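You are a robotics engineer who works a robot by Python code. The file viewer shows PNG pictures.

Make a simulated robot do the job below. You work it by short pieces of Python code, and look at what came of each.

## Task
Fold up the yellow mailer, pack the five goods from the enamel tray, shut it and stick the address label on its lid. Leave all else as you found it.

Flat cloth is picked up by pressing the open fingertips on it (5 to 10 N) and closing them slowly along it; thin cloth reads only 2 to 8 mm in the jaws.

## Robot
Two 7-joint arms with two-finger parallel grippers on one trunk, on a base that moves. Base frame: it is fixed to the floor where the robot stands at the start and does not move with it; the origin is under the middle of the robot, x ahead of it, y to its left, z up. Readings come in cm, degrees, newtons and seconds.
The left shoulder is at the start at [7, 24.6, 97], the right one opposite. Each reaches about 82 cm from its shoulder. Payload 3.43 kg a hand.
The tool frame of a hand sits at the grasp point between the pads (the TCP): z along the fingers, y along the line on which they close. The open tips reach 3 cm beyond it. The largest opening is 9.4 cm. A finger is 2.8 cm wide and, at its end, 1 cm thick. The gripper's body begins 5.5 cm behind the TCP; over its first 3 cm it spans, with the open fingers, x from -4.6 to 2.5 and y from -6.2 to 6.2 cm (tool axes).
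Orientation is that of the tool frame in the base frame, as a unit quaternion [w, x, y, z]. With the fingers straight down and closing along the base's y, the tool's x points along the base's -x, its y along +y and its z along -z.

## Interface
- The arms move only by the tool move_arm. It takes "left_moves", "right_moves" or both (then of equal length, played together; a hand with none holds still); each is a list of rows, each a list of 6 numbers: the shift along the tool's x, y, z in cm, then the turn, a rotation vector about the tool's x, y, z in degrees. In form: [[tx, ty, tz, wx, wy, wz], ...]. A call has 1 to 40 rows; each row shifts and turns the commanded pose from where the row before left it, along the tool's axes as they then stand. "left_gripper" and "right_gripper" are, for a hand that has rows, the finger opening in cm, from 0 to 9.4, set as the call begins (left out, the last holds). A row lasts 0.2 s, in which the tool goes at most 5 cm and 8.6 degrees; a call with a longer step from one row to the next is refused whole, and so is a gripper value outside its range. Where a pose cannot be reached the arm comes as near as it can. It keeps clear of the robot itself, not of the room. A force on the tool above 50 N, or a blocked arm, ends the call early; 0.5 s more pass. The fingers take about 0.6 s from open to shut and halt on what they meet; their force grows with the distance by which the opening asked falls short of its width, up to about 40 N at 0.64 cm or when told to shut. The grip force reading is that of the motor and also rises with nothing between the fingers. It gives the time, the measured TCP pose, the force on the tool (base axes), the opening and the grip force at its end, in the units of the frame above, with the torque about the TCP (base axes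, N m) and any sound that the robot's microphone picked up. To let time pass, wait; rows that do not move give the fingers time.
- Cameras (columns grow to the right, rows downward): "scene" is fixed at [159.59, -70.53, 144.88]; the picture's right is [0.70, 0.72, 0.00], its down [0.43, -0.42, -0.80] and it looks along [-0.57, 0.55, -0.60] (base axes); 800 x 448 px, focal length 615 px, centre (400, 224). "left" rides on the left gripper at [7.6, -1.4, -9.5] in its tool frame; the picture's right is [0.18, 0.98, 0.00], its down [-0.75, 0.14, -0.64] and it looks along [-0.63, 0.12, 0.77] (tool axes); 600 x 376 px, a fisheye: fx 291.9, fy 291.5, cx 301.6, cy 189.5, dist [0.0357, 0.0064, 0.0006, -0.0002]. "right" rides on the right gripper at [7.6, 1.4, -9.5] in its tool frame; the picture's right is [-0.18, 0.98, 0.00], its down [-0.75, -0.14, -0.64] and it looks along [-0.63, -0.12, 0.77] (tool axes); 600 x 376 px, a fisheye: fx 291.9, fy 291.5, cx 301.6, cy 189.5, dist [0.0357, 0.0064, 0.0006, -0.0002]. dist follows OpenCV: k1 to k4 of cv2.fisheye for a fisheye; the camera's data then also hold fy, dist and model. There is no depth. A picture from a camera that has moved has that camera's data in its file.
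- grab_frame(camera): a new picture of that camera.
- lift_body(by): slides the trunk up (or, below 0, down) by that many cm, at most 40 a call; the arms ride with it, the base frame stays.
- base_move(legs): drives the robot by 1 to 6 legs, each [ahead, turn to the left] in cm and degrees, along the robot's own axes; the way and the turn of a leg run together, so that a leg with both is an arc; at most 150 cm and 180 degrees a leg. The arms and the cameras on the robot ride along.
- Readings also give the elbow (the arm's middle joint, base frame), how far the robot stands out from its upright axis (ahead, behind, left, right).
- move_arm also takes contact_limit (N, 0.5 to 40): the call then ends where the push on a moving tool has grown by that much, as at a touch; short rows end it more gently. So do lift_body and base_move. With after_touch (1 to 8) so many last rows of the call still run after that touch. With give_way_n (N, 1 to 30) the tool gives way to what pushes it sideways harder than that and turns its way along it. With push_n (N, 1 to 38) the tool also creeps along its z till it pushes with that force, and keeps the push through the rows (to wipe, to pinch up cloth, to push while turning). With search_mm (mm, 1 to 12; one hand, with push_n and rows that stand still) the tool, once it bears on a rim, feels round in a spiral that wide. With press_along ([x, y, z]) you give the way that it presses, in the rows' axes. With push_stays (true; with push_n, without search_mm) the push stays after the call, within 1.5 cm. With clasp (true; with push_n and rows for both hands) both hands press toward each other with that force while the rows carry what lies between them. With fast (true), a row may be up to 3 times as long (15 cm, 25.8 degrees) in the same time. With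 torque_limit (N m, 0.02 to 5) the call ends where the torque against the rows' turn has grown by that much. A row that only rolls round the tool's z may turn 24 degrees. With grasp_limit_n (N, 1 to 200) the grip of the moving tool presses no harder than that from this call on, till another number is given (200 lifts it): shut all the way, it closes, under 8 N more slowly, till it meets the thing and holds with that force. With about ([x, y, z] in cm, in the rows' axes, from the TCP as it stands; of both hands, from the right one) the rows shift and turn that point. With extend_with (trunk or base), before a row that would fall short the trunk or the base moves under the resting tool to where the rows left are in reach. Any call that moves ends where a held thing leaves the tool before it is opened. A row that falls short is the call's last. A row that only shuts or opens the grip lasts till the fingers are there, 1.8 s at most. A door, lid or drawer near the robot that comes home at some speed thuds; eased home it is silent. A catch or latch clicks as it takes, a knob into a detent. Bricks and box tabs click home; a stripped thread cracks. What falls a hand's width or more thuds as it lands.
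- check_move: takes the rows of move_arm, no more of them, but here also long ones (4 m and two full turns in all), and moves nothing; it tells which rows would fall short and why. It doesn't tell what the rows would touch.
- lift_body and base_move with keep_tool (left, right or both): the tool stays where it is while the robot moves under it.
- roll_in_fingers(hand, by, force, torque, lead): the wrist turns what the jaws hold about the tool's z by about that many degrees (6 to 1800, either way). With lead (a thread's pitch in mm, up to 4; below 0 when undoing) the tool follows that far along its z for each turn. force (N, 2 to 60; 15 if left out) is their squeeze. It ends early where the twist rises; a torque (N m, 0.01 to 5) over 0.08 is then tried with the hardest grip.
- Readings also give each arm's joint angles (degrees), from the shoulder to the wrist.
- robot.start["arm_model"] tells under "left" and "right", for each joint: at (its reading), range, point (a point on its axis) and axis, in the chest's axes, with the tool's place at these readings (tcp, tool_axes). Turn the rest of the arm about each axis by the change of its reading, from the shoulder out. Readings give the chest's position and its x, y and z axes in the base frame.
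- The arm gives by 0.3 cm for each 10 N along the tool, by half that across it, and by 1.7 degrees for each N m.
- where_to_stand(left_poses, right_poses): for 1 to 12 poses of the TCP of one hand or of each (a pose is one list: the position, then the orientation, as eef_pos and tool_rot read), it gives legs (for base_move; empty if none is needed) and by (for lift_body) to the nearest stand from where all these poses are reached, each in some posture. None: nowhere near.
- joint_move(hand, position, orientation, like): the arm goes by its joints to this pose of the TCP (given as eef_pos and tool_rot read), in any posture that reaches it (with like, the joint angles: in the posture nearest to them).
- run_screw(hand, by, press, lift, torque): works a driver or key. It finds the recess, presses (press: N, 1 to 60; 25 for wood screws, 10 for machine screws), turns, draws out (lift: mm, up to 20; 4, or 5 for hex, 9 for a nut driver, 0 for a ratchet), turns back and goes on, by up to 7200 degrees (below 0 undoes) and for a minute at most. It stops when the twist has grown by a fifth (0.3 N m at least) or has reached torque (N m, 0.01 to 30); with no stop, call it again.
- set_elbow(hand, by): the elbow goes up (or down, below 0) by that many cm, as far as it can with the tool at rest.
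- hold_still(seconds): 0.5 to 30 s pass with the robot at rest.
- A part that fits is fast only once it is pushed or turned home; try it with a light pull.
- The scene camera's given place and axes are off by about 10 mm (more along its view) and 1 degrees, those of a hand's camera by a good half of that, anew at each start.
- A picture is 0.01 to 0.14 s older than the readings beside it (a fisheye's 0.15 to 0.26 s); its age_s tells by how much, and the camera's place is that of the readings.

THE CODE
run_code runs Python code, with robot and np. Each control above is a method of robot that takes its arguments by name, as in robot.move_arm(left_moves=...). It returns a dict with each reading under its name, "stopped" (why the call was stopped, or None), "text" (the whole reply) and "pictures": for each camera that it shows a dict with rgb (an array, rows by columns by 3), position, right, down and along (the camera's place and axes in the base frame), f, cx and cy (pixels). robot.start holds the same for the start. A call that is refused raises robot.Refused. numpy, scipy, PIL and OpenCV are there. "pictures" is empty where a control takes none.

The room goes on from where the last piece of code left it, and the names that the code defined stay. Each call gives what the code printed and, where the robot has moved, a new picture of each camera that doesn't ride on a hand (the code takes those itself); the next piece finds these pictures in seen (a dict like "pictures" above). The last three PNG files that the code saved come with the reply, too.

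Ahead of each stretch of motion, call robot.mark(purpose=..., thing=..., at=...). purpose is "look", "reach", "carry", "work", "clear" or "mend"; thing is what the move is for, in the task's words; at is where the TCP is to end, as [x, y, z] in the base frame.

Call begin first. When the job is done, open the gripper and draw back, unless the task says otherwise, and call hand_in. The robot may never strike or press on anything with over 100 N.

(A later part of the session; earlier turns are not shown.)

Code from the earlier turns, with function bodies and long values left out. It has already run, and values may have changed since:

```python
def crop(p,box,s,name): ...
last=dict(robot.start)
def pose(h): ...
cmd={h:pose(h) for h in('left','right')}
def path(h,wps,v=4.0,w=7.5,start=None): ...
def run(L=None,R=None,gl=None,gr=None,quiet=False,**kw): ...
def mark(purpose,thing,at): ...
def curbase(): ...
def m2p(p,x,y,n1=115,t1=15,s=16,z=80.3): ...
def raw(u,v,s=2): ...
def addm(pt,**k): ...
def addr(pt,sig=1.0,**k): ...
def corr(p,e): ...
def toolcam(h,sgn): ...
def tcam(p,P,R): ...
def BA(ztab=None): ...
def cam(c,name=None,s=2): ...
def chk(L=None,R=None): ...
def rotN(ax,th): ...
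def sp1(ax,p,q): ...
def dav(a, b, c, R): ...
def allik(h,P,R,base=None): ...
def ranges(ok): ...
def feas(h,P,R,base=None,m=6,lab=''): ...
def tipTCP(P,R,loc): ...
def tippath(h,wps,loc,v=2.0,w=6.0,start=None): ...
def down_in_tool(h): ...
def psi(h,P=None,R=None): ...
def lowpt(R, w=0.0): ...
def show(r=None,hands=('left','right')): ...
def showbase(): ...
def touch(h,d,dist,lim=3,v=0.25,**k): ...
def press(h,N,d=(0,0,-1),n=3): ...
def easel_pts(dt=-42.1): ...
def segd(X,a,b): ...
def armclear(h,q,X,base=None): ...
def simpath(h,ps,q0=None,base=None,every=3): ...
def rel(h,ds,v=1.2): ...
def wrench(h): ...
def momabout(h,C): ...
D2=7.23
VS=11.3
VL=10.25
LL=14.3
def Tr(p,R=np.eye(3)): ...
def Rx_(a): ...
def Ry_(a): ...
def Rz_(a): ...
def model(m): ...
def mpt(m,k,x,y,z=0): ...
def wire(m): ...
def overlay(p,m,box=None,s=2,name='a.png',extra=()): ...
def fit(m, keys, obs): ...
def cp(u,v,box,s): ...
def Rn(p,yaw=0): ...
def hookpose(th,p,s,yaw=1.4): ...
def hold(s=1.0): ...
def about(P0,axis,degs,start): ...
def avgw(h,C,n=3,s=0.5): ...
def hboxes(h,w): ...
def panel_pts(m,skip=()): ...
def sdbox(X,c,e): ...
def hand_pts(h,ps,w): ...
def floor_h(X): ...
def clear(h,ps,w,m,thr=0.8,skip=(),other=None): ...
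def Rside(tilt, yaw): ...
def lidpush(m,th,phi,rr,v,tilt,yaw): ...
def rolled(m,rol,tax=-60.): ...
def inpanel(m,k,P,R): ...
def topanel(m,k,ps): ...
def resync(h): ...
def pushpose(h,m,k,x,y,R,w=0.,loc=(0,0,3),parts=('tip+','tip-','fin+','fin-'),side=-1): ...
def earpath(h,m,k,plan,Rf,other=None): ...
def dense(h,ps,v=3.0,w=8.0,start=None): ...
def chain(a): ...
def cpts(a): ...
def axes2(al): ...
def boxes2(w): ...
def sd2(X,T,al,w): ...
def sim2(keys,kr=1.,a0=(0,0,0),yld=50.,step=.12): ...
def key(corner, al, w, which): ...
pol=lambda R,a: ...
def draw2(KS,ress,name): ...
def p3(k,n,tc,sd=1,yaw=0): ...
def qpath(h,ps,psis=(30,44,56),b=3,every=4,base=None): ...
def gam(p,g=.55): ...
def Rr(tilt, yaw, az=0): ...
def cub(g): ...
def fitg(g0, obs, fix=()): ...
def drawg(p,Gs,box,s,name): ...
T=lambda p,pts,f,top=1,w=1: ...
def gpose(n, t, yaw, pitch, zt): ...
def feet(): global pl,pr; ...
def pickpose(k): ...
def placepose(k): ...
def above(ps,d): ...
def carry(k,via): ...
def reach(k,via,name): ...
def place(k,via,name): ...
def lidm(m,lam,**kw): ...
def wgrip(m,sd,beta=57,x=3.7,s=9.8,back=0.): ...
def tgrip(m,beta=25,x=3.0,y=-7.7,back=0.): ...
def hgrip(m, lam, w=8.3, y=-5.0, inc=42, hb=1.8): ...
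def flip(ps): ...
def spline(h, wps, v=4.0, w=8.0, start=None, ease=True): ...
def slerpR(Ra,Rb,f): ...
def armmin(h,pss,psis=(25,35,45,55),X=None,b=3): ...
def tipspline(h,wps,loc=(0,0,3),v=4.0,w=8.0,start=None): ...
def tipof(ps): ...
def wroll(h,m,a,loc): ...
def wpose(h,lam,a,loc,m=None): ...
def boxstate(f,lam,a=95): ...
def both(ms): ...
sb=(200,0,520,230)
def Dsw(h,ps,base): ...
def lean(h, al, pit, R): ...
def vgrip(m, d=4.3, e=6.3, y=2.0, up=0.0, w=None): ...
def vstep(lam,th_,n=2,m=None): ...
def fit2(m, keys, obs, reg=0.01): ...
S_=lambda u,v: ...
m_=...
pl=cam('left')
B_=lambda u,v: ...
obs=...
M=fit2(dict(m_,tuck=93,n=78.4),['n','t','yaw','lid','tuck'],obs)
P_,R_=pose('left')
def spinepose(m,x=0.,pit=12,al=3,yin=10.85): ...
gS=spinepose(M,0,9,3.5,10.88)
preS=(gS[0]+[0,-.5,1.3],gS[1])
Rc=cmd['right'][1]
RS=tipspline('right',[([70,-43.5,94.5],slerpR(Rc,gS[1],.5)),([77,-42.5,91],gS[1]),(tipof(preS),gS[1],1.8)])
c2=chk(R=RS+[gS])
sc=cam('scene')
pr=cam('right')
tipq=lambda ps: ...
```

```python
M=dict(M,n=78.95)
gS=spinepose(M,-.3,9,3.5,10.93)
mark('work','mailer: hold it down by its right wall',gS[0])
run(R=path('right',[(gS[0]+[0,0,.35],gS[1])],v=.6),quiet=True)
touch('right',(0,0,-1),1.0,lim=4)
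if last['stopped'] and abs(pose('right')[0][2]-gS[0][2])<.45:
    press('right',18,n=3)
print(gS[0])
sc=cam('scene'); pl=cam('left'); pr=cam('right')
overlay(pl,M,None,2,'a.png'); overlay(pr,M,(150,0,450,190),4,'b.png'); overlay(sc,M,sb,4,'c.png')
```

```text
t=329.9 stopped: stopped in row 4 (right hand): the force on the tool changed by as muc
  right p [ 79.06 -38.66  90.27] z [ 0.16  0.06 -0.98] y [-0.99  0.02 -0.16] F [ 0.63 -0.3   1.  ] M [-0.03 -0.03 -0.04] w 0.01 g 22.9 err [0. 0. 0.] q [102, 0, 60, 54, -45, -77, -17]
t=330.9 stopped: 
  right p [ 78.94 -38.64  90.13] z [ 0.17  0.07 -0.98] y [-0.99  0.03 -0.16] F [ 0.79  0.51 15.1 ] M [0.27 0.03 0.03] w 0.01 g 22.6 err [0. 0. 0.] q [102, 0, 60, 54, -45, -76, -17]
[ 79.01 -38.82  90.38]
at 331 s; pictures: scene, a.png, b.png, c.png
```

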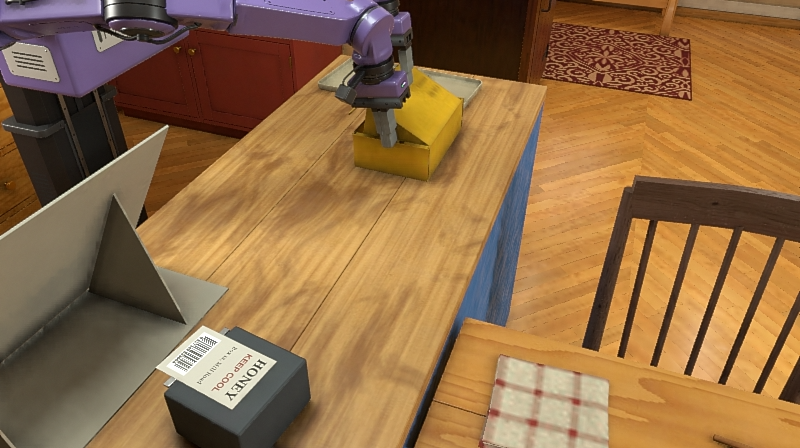

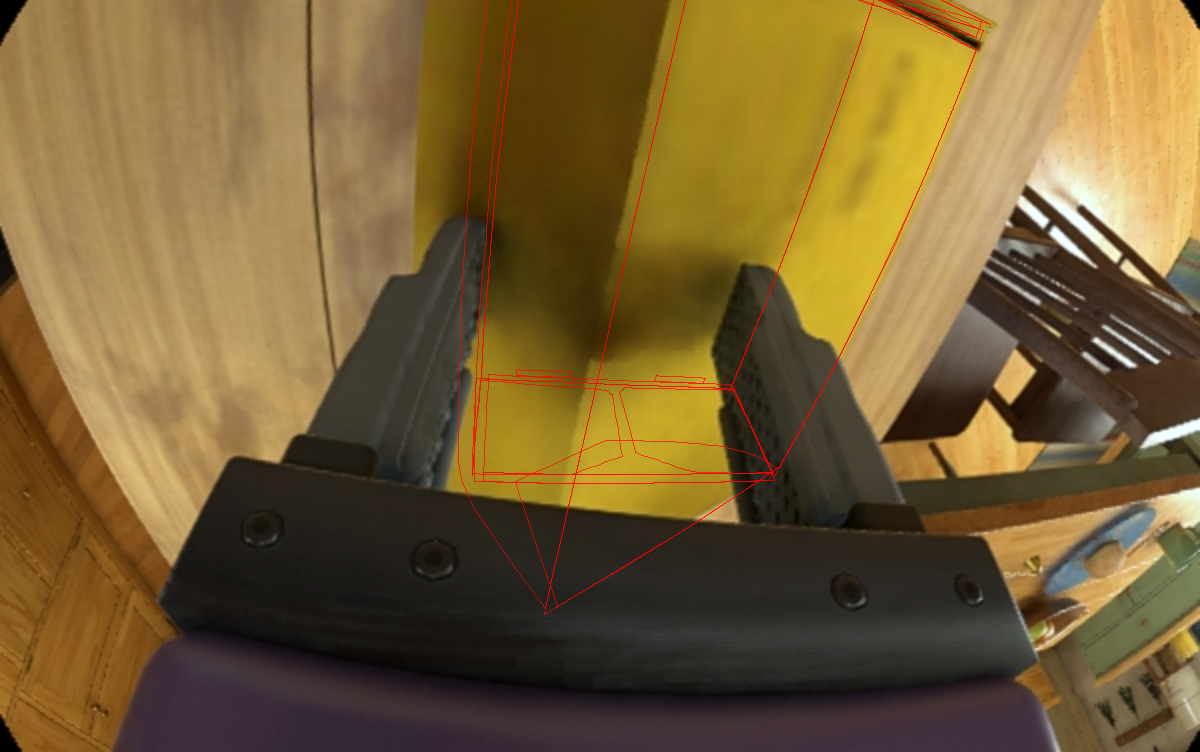

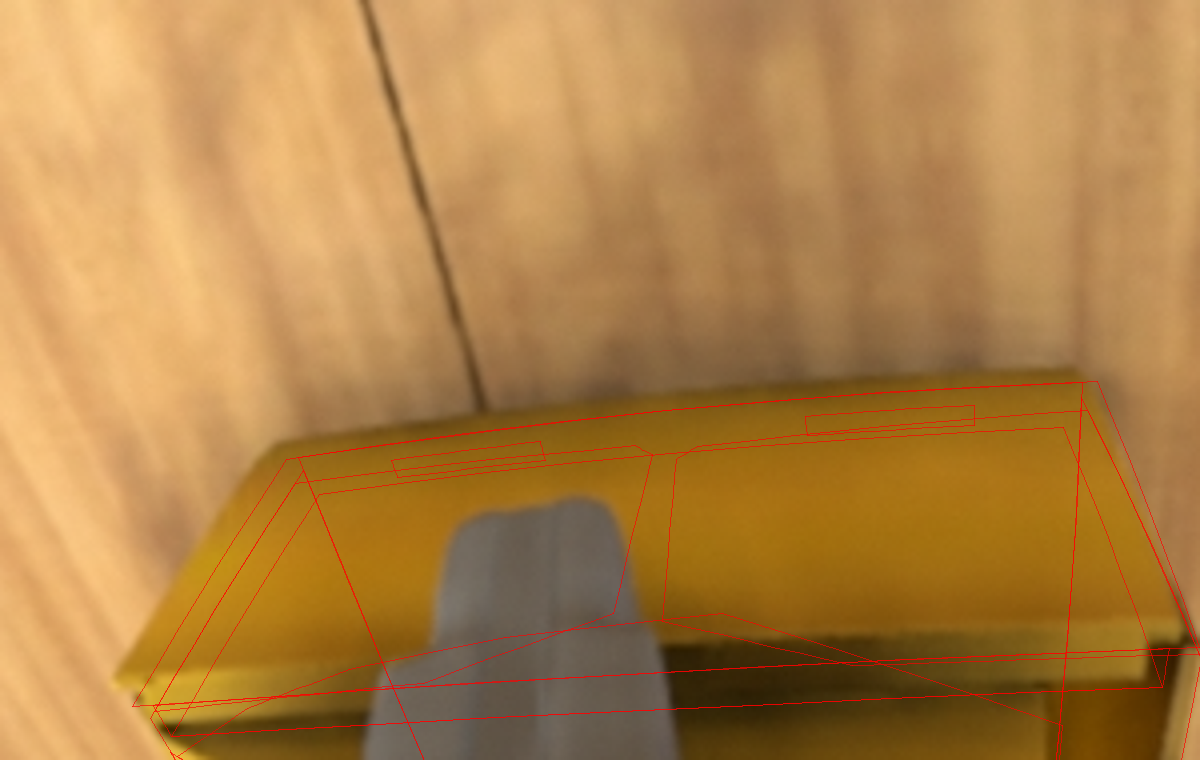

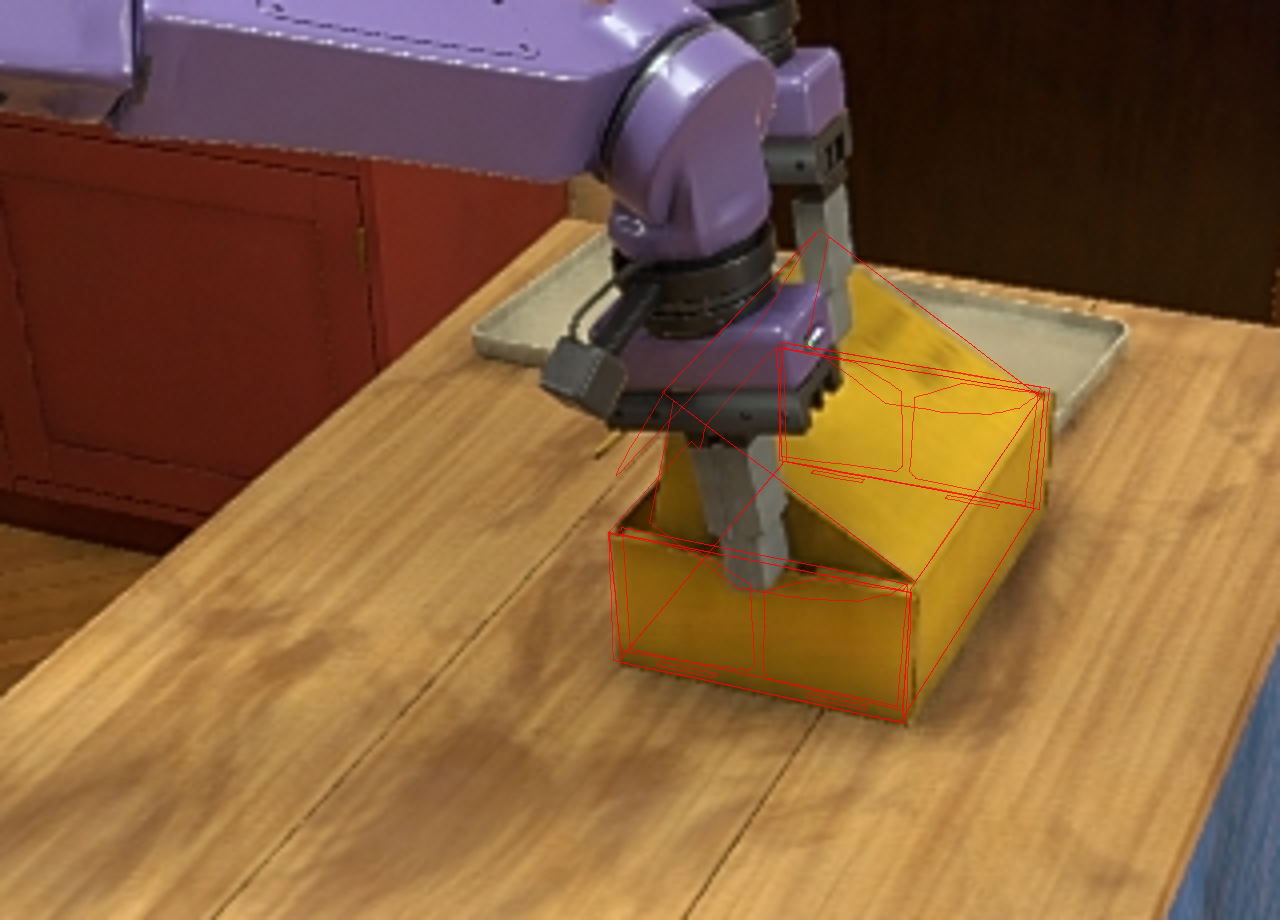

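```python
B_=lambda u,v:cp(u,v,(150,0,450,190),4)
obs=[(sc,S_(917,582),'lid',(0,-VL,-.1)),(sc,S_(908,723),'base',(D2,-VS,-.1)),(sc,S_(618,662),'base',(-D2,-VS,-.1)),(sc,S_(1053,396),'sL',(7.05,-7.5,-.1)),
 (sc,S_(597,456),'tuck',(6.0,-8.3,-.1)),(sc,S_(800,495),'lid',(0,-VL,-.1),(LL,-VL,-.1)),(sc,S_(865,268),'lid',(0,VL,-.2),(LL,VL,-.2)),
 (pl,raw(671,2),'lid',(LL,-VL,-.2),(LL,VL,-.2)),(pl,raw(560,498),'lid',(LL,-VL,-.2),(LL,VL,-.2)),(pl,raw(980,49),'lid',(0,VL,-.1)),
 (pl,raw(427,2),'tuck',(6.15,-8.2,-.2),(6.15,8.2,-.2)),(pl,raw(414,250),'tuck',(6.15,-8.2,-.2),(6.15,8.2,-.2))]
M=fit2(dict(M,tuck=76),['n','t','yaw','lid','tuck'],obs)
P_,R_=pose('left')
for sgn,k in ((-1,'tuck'),(1,'lid')):
    print(k,topanel(M,k,(P_+R_@[0,sgn*5.79/2,3],R_))[0])
for lam,th_,d_,e_ in ((30,80,4.0,4.0),(30,93,4.0,4.0),(29,106,3.95,4.0),(22,105,3.9,4.0),(17,100,3.5,4.0)):
    m_=lidm(M,lam,tuck=th_); ps,w_=vgrip(m_,d=d_,e=e_,y=2.4)
    print(lam,th_,ps[0],'pitch %.0f'%np.degrees(np.arcsin(ps[1][0,2])),'w %.2f'%w_,'tip',mpt(m_,'tuck',6.1,0,-.2)[[0,2]],clear('left',ps,w_,m_,other=('right',pose('right'),0)))
print(mpt(M,'F',6.95,3),cmd['left'][0],pose('left')[0])
```

```text
{'n': 79.04, 't': -26.2, 'yaw': -0.82, 'lid': 63.58, 'tuck': 74.75} lam 27.4 res [ 0.3 -0.7 -1.6 -0.1  0.6  0.  -0.3 -2.2 -0.1 -0.5  0.5  0.1  0.3 -0.4  0.6  0.5  0.2 -0.4]
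tuck [ 3.1   2.03 -0.02]
lid [10.45  2.06 -0.42]
30 80 [ 73.95 -23.73  94.92] pitch 10 w 6.39 tip [69.94 89.8 ] tip-|tuck:0.0 tip+|lid:0.1
30 93 [ 73.98 -23.73  94.58] pitch 16 w 5.80 tip [71.06 89.  ] tip-|tuck:-0.0 tip+|lid:0.1
29 106 [ 73.98 -23.73  94.1 ] pitch 24 w 5.10 tip [72.32 88.23] tip-|tuck:0.0 tip+|lid:0.1
22 105 [ 73.24 -23.72  92.58] pitch 30 w 5.13 tip [72.2  86.53] tip-|tuck:0.0 tip+|lid:0.1
17 100 [ 72.94 -23.71  91.8 ] pitch 29 w 5.14 tip [71.78 85.35] tip-|tuck:0.0 tip+|lid:0.1 tip-|F:0.2
[ 71.41 -29.09  87.14] [ 74.05 -24.09  94.64] [ 74.03 -24.08  94.92]
at 331 s; pictures: none, as the robot has not moved
```

```python
def vstep(lam,th_,d_,e_,n=2,grip=True):
    m_=lidm(M,lam,tuck=th_); ps,w_=vgrip(m_,d=d_,e=e_,y=2.1); ps=(ps[0]+[0,0,-.15],ps[1])
    run(L=path('left',[ps],v=max(np.linalg.norm(ps[0]-cmd['left'][0])/n,.05)+1e-3),gl=float(w_) if grip else None,quiet=True); show(); return m_
mark('work','mailer lid: fold the tuck flap under',[74,-24,94])
for a in ((29.5,84,3.85,3.95),(29.5,95,3.95,3.95),(28.5,105,3.95,3.95)):
    m_=vstep(*a,grip=a[1]>90)
    if last['stopped'] or np.linalg.norm(last['left_ft_force'])>12: break
sc=cam('scene'); pl=cam('left'); pr=cam('right')
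overlay(pl,m_,None,2,'a.png'); overlay(pr,m_,None,2,'b.png'); overlay(sc,m_,sb,4,'c.png')
```

```text
t=331.7 stopped: 
  left p [ 73.72 -24.09  94.92] z [ 0.2  -0.01 -0.98] y [ 0.98 -0.01  0.2 ] F [-1.27 -1.06  1.9 ] M [-0.02  0.08  0.02] w 6.0 g 0.6 err [-0.21 -0.06  0.29] q [89, 39, 93, 91, -67, -102, -8]
  right p [ 78.94 -38.65  90.12] z [ 0.17  0.07 -0.98] y [-0.99  0.03 -0.17] F [ 1.02  0.29 17.8 ] M [ 0.32  0.02 -0.02] w 0.01 g 22.6 err [-0.   -0.01 -0.01] q [102, 0, 60, 54, -45, -76, -18]
t=332.6 stopped: 
  left p [ 73.65 -24.09  94.66] z [ 0.3  -0.   -0.95] y [ 0.95 -0.01  0.3 ] F [-2.39 -1.09  2.  ] M [-0.07  0.08  0.04] w 5.61 g 0.9 err [-0.26 -0.07  0.36] q [88, 42, 93, 96, -76, -97, -7]
  right p [ 78.93 -38.64  90.12] z [ 0.17  0.07 -0.98] y [-0.99  0.03 -0.17] F [ 1.54  0.93 17.  ] M [ 0.29 -0.02 -0.01] w 0.01 g 22.8 err [-0.01 -0.   -0.01] q [102, 0, 60, 54, -45, -76, -18]
t=333.6 stopped: 
  left p [ 73.66 -23.94  94.29] z [ 0.4  -0.01 -0.92] y [ 0.92 -0.01  0.4 ] F [-3.42 -1.16  2.5 ] M [0.03 0.18 0.03] w 5.16 g 1.8 err [-0.21  0.09  0.43] q [87, 44, 92, 102, -84, -92, -6]
  right p [ 78.93 -38.64  90.12] z [ 0.17  0.07 -0.98] y [-0.99  0.03 -0.17] F [ 1.51  0.62 18.2 ] M [ 0.29 -0.02 -0.03] w 0.01 g 22.7 err [-0.01 -0.   -0.01] q [102, 0, 60, 54, -45, -76, -18]
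at 334 s; pictures: scene, a.png, b.png, c.png
```

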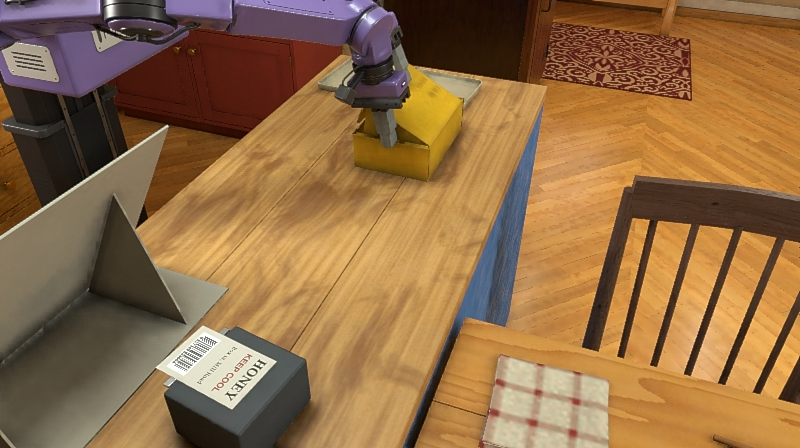

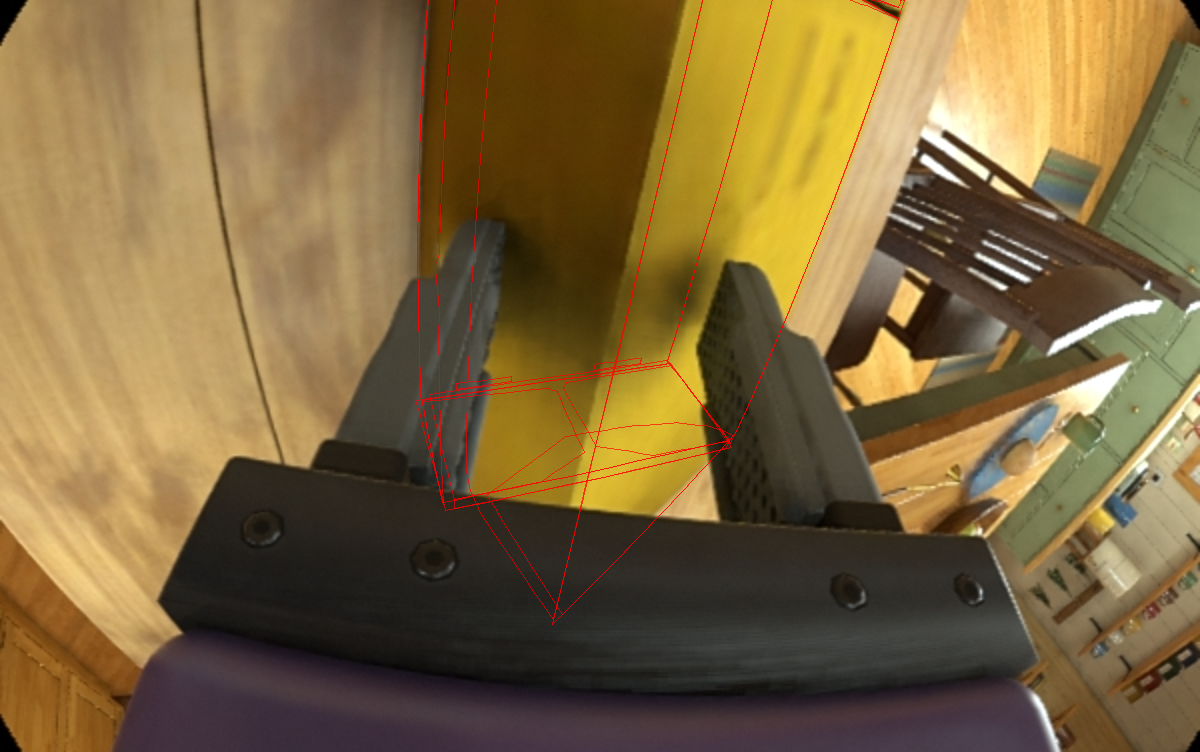

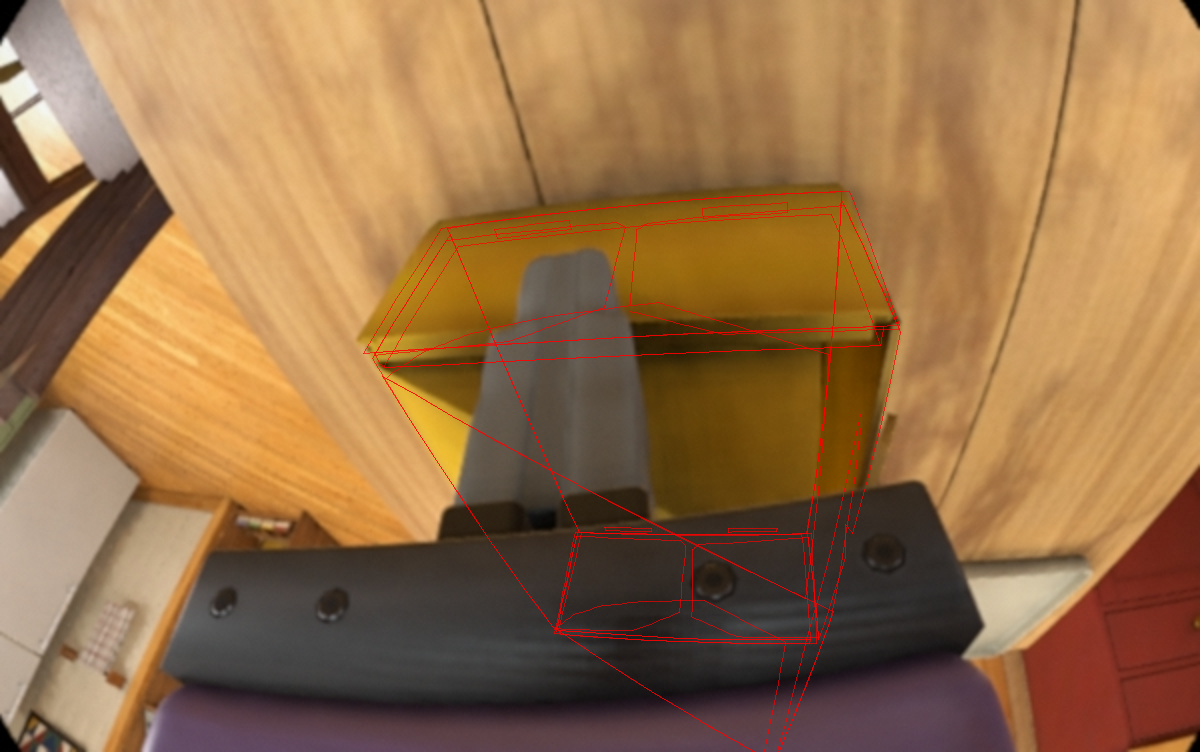

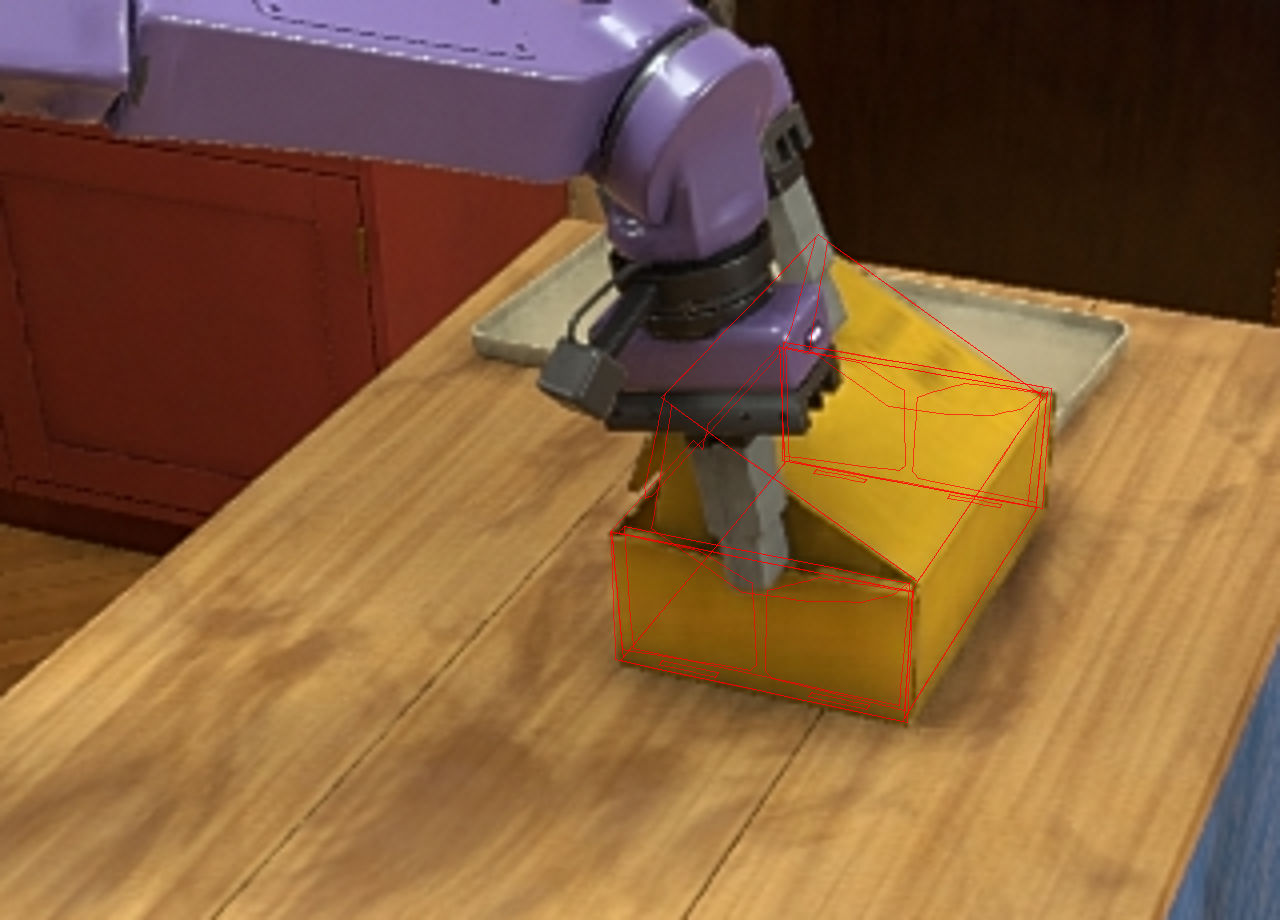

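```python
obs=[(sc,S_(917,582),'lid',(0,-VL,-.1)),(sc,S_(908,723),'base',(D2,-VS,-.1)),(sc,S_(618,662),'base',(-D2,-VS,-.1)),(sc,S_(1053,396),'sL',(7.05,-7.5,-.1)),
 (sc,S_(634,489),'tuck',(6.0,-8.3,-.1)),(sc,S_(800,497),'lid',(0,-VL,-.1),(LL,-VL,-.1)),(sc,S_(870,276),'lid',(0,VL,-.2),(LL,VL,-.2)),
 (pl,raw(686,2),'lid',(LL,-VL,-.2),(LL,VL,-.2)),(pl,raw(570,502),'lid',(LL,-VL,-.2),(LL,VL,-.2)),(pl,raw(900,21),'lid',(0,VL,-.1)),
 (pr,raw(892,417),'tuck',(6.0,-8.3,-.1))]
M2=fit2(dict(m_,tuck=95),['n','t','yaw','lid','tuck'],obs)
P_,R_=pose('left')
for sgn,k in ((-1,'tuck'),(1,'lid')):
    print(k,topanel(M2,k,(P_+R_@[0,sgn*5.16/2,3],R_))[0])
print('tip',mpt(M2,'tuck',6.1,0,-.2),'wall',mpt(M2,'F',6.95,0))
crop(pr,(390,130,480,260),10,'b.png'); crop(pl,(170,0,400,260),5,'a.png'); crop(sc,(340,95,385,145),20,'c.png')
```

```text
{'n': 79.16, 't': -26.35, 'yaw': -0.8, 'lid': 65.01, 'tuck': 95.1} lam 26.0 res [ 0.7 -0.2 -1.2  0.4  0.9  0.5  0.1 -1.9 -0.4  0.7  1.1  0.5  1.1 -0.7  0.7  1.6 -0.5  1.8]
tuck [ 3.19  2.32 -0.06]
lid [10.74  2.32 -0.75]
tip [ 71.3  -26.24  87.84] wall [ 71.57 -26.24  87.14]
at 334 s; pictures: b.png, a.png, c.png
```

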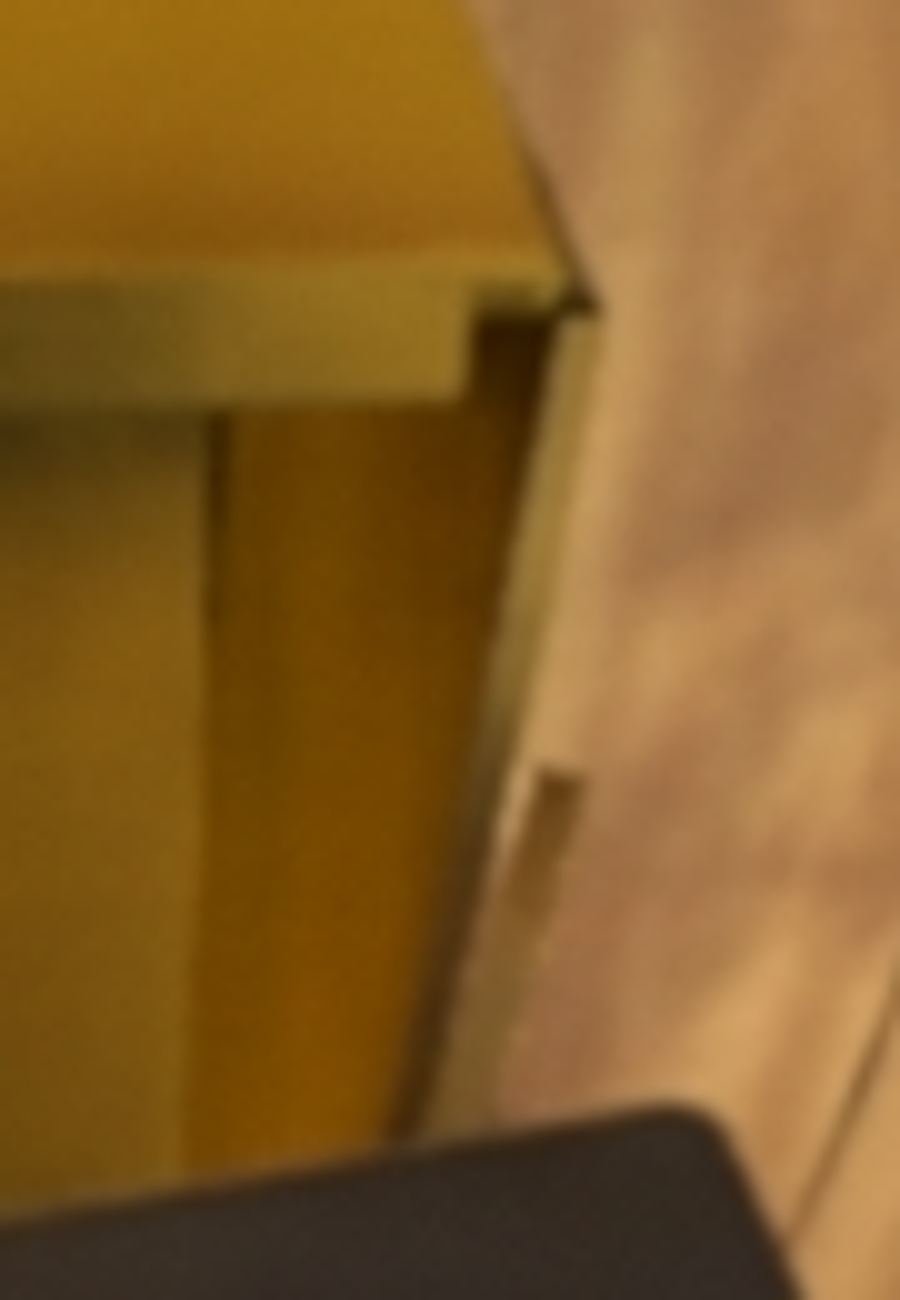

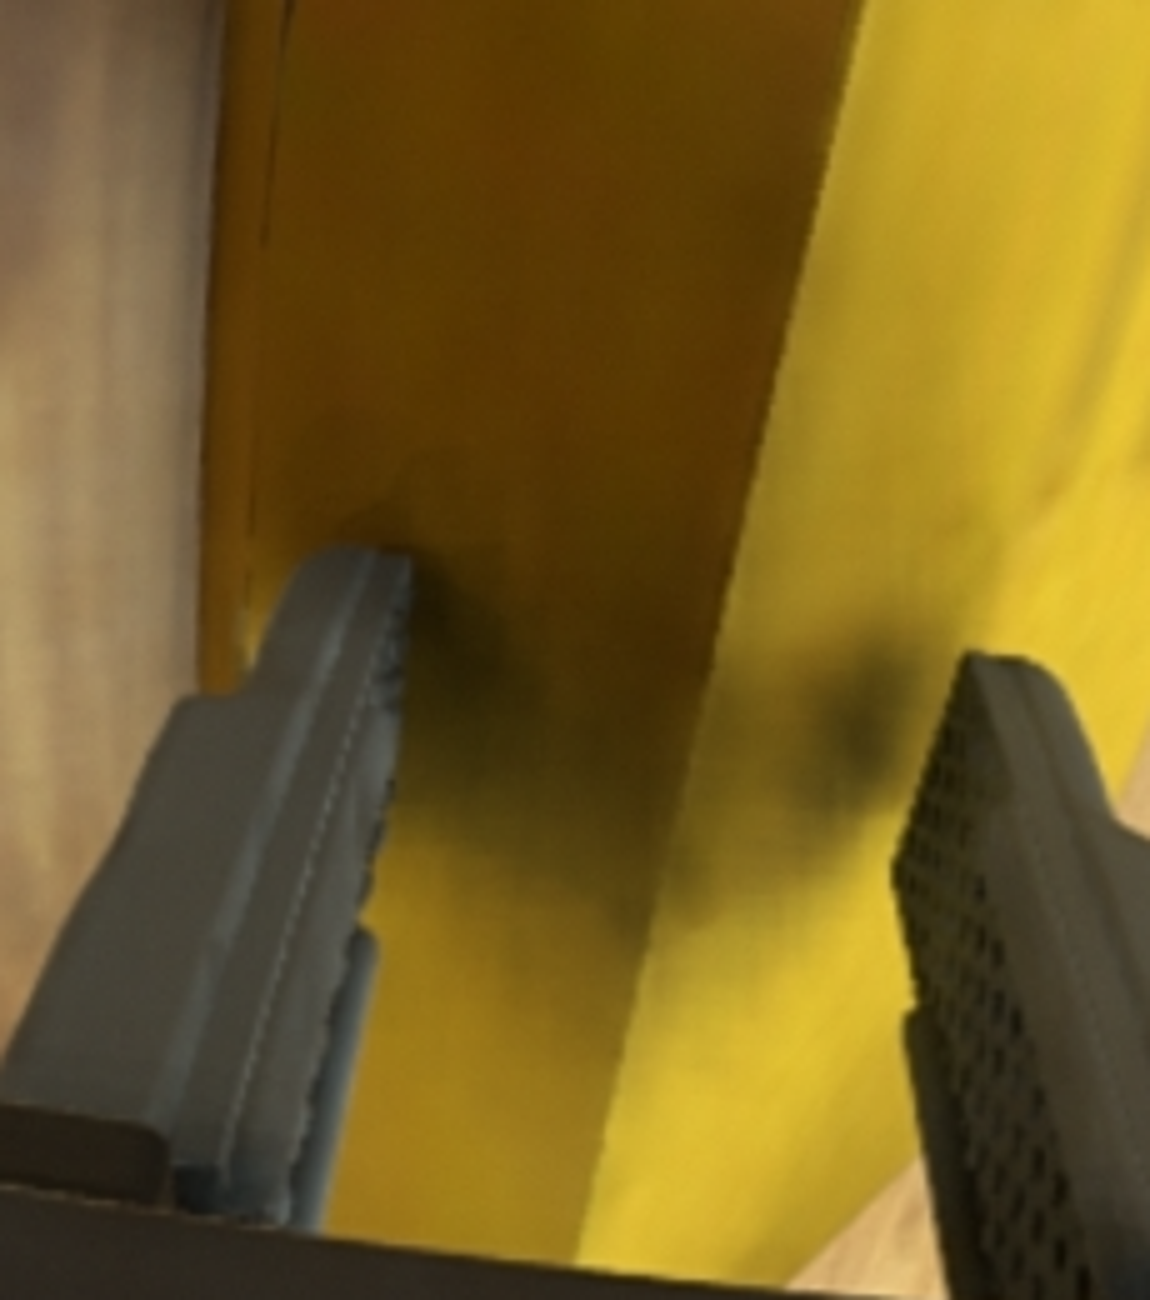

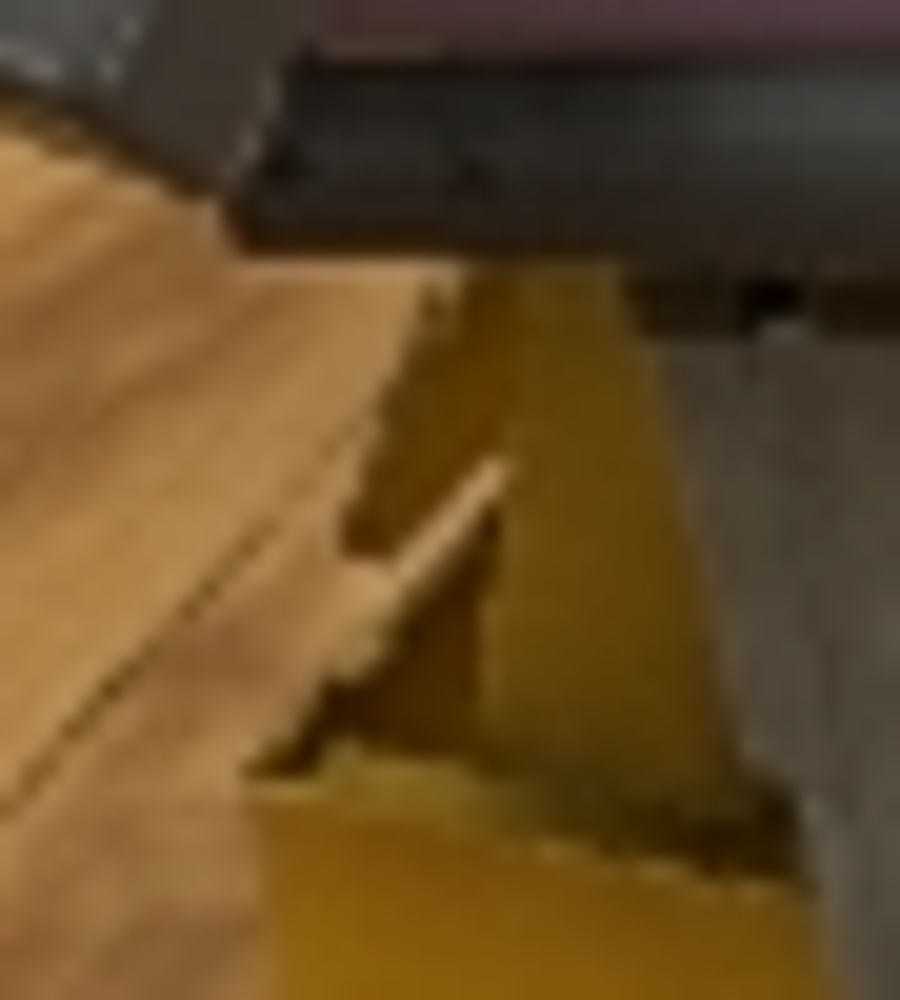

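```python
M=M2
from scipy.optimize import brentq
def vfix(lam,th_,d_,w=5.16,off=(0.15,0,-.33)):
    m_=lidm(M,lam,tuck=th_); e_=brentq(lambda e:vgrip(m_,d=d_,e=e)[1]-w,1.5,9); ps=vgrip(m_,d=d_,e=e_,y=2.3)[0]
    return (ps[0]+np.array(off),ps[1]),m_,e_
ps,m_,e_=vfix(26.5,106,3.3); print(ps[0],cmd['left'][0],e_,np.degrees(np.arcsin(ps[1][0,2])))
mark('work','mailer lid: fold the tuck flap under',ps[0])
run(L=path('left',[ps],v=.35))
pr=cam('right'); sc=cam('scene')
overlay(pr,m_,(390,130,480,260),8,'b.png'); overlay(sc,m_,sb,4,'c.png')
```

```text
[ 74.81 -23.98  93.61] [ 73.86 -24.03  93.86] 4.574717385950432 15.11973716133995
t=334.7 stopped: 
  left p [ 74.43 -23.89  94.04] z [ 0.26 -0.01 -0.97] y [ 0.97 -0.01  0.26] F [-3.51 -0.89  4.3 ] M [-0.05  0.05 -0.01] w 5.19 g 2.3 err [-0.38  0.09  0.43] q [87, 40, 93, 92, -74, -98, -10]
  right p [ 78.92 -38.65  90.12] z [ 0.17  0.07 -0.98] y [-0.99  0.03 -0.17] F [ 3.09 -0.24 17.2 ] M [ 0.26 -0.01 -0.04] w 0.01 g 22.9 err [-0.02 -0.01 -0.01] q [101, 0, 60, 54, -46, -76, -18]
at 335 s; pictures: scene, b.png, c.png
```

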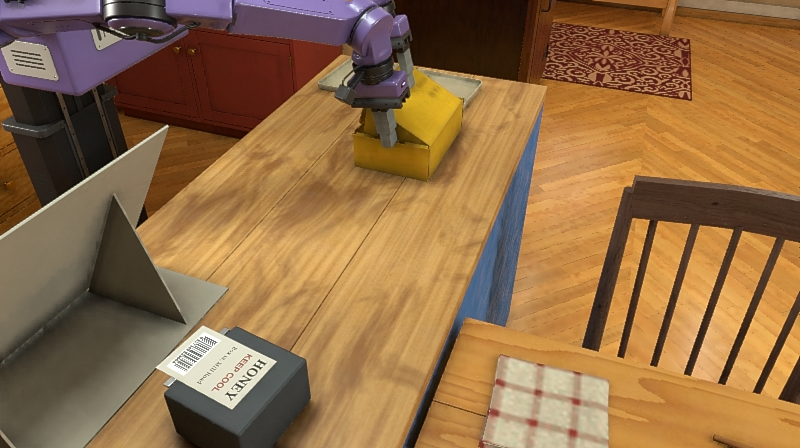

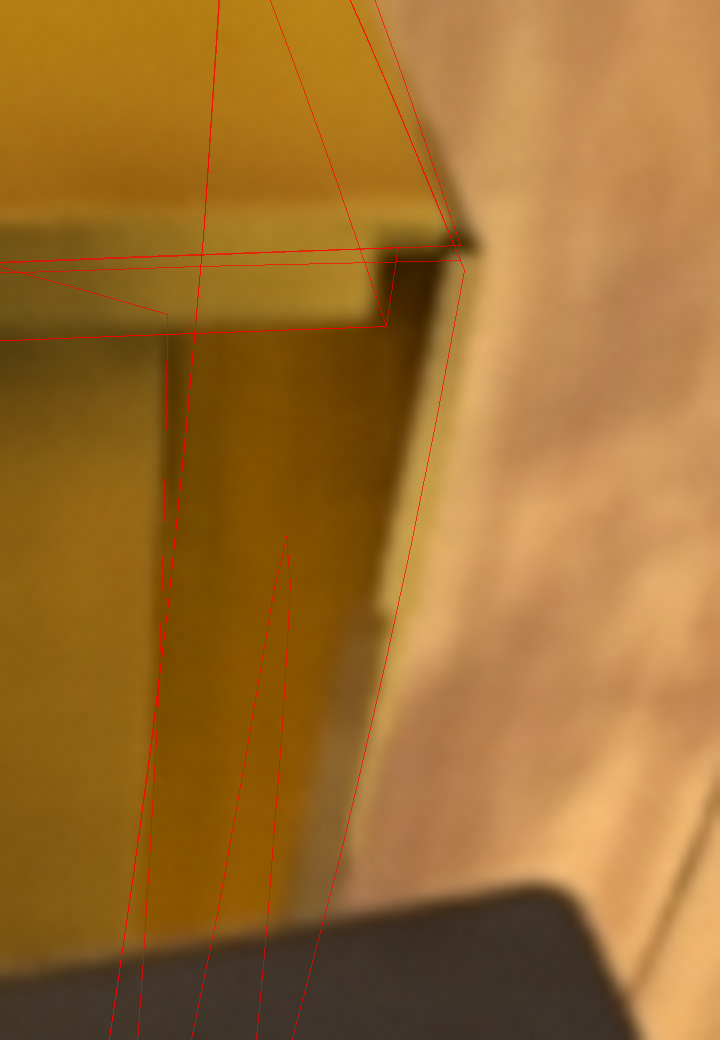

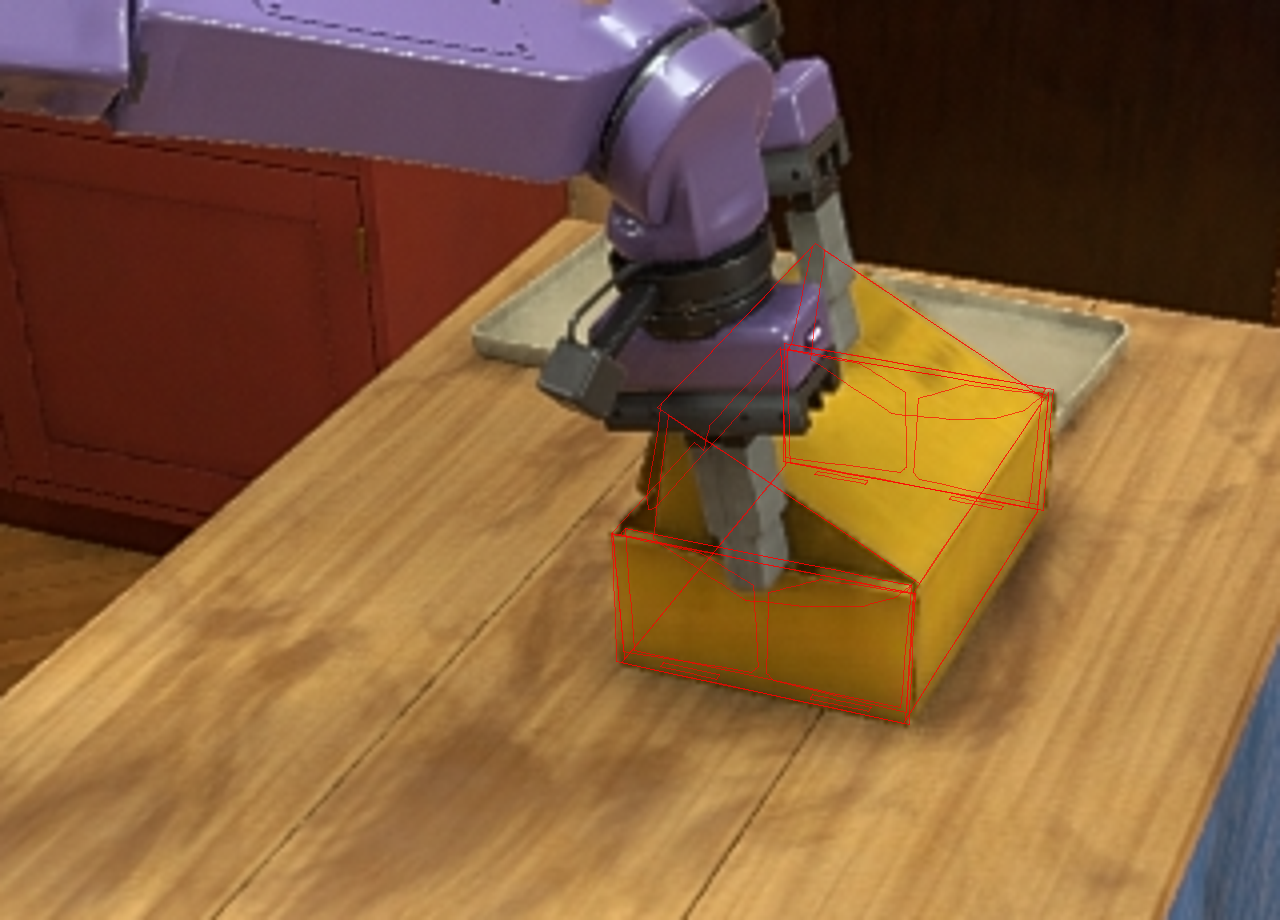

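```python
seq=[vfix(l,th_,3.3,off=(.25,0,-.38)) for l,th_ in ((24.5,106.5),(22.5,106.5),(20.5,106),(18.5,105),(17,104))]
mark('work','mailer lid: tuck it in',seq[-1][0][0])
run(L=[s[0] for s in seq],contact_limit=12)
m_=seq[-1][1]
pr=cam('right'); sc=cam('scene'); pl=cam('left')
overlay(pl,m_,None,2,'a.png'); crop(pr,(390,130,480,260),8,'b.png'); overlay(sc,m_,sb,4,'c.png')
```

```text
t=336.2 stopped: 
  left p [ 73.59 -23.83  91.96] z [ 0.42 -0.01 -0.91] y [ 0.91 -0.01  0.42] F [-2.68  1.81  1.6 ] M [ 0.05 -0.01 -0.02] w 5.2 g 2.5 err [-0.24  0.14  0.44] q [84, 45, 92, 102, -89, -90, -5]
  right p [ 78.93 -38.64  90.12] z [ 0.17  0.07 -0.98] y [-0.99  0.03 -0.17] F [ 1.25  0.3  19.1 ] M [ 0.27 -0.05  0.01] w 0.01 g 23.2 err [-0.01 -0.   -0.01] q [102, 0, 60, 54, -45, -76, -18]
at 336 s; pictures: scene, a.png, b.png, c.png
```

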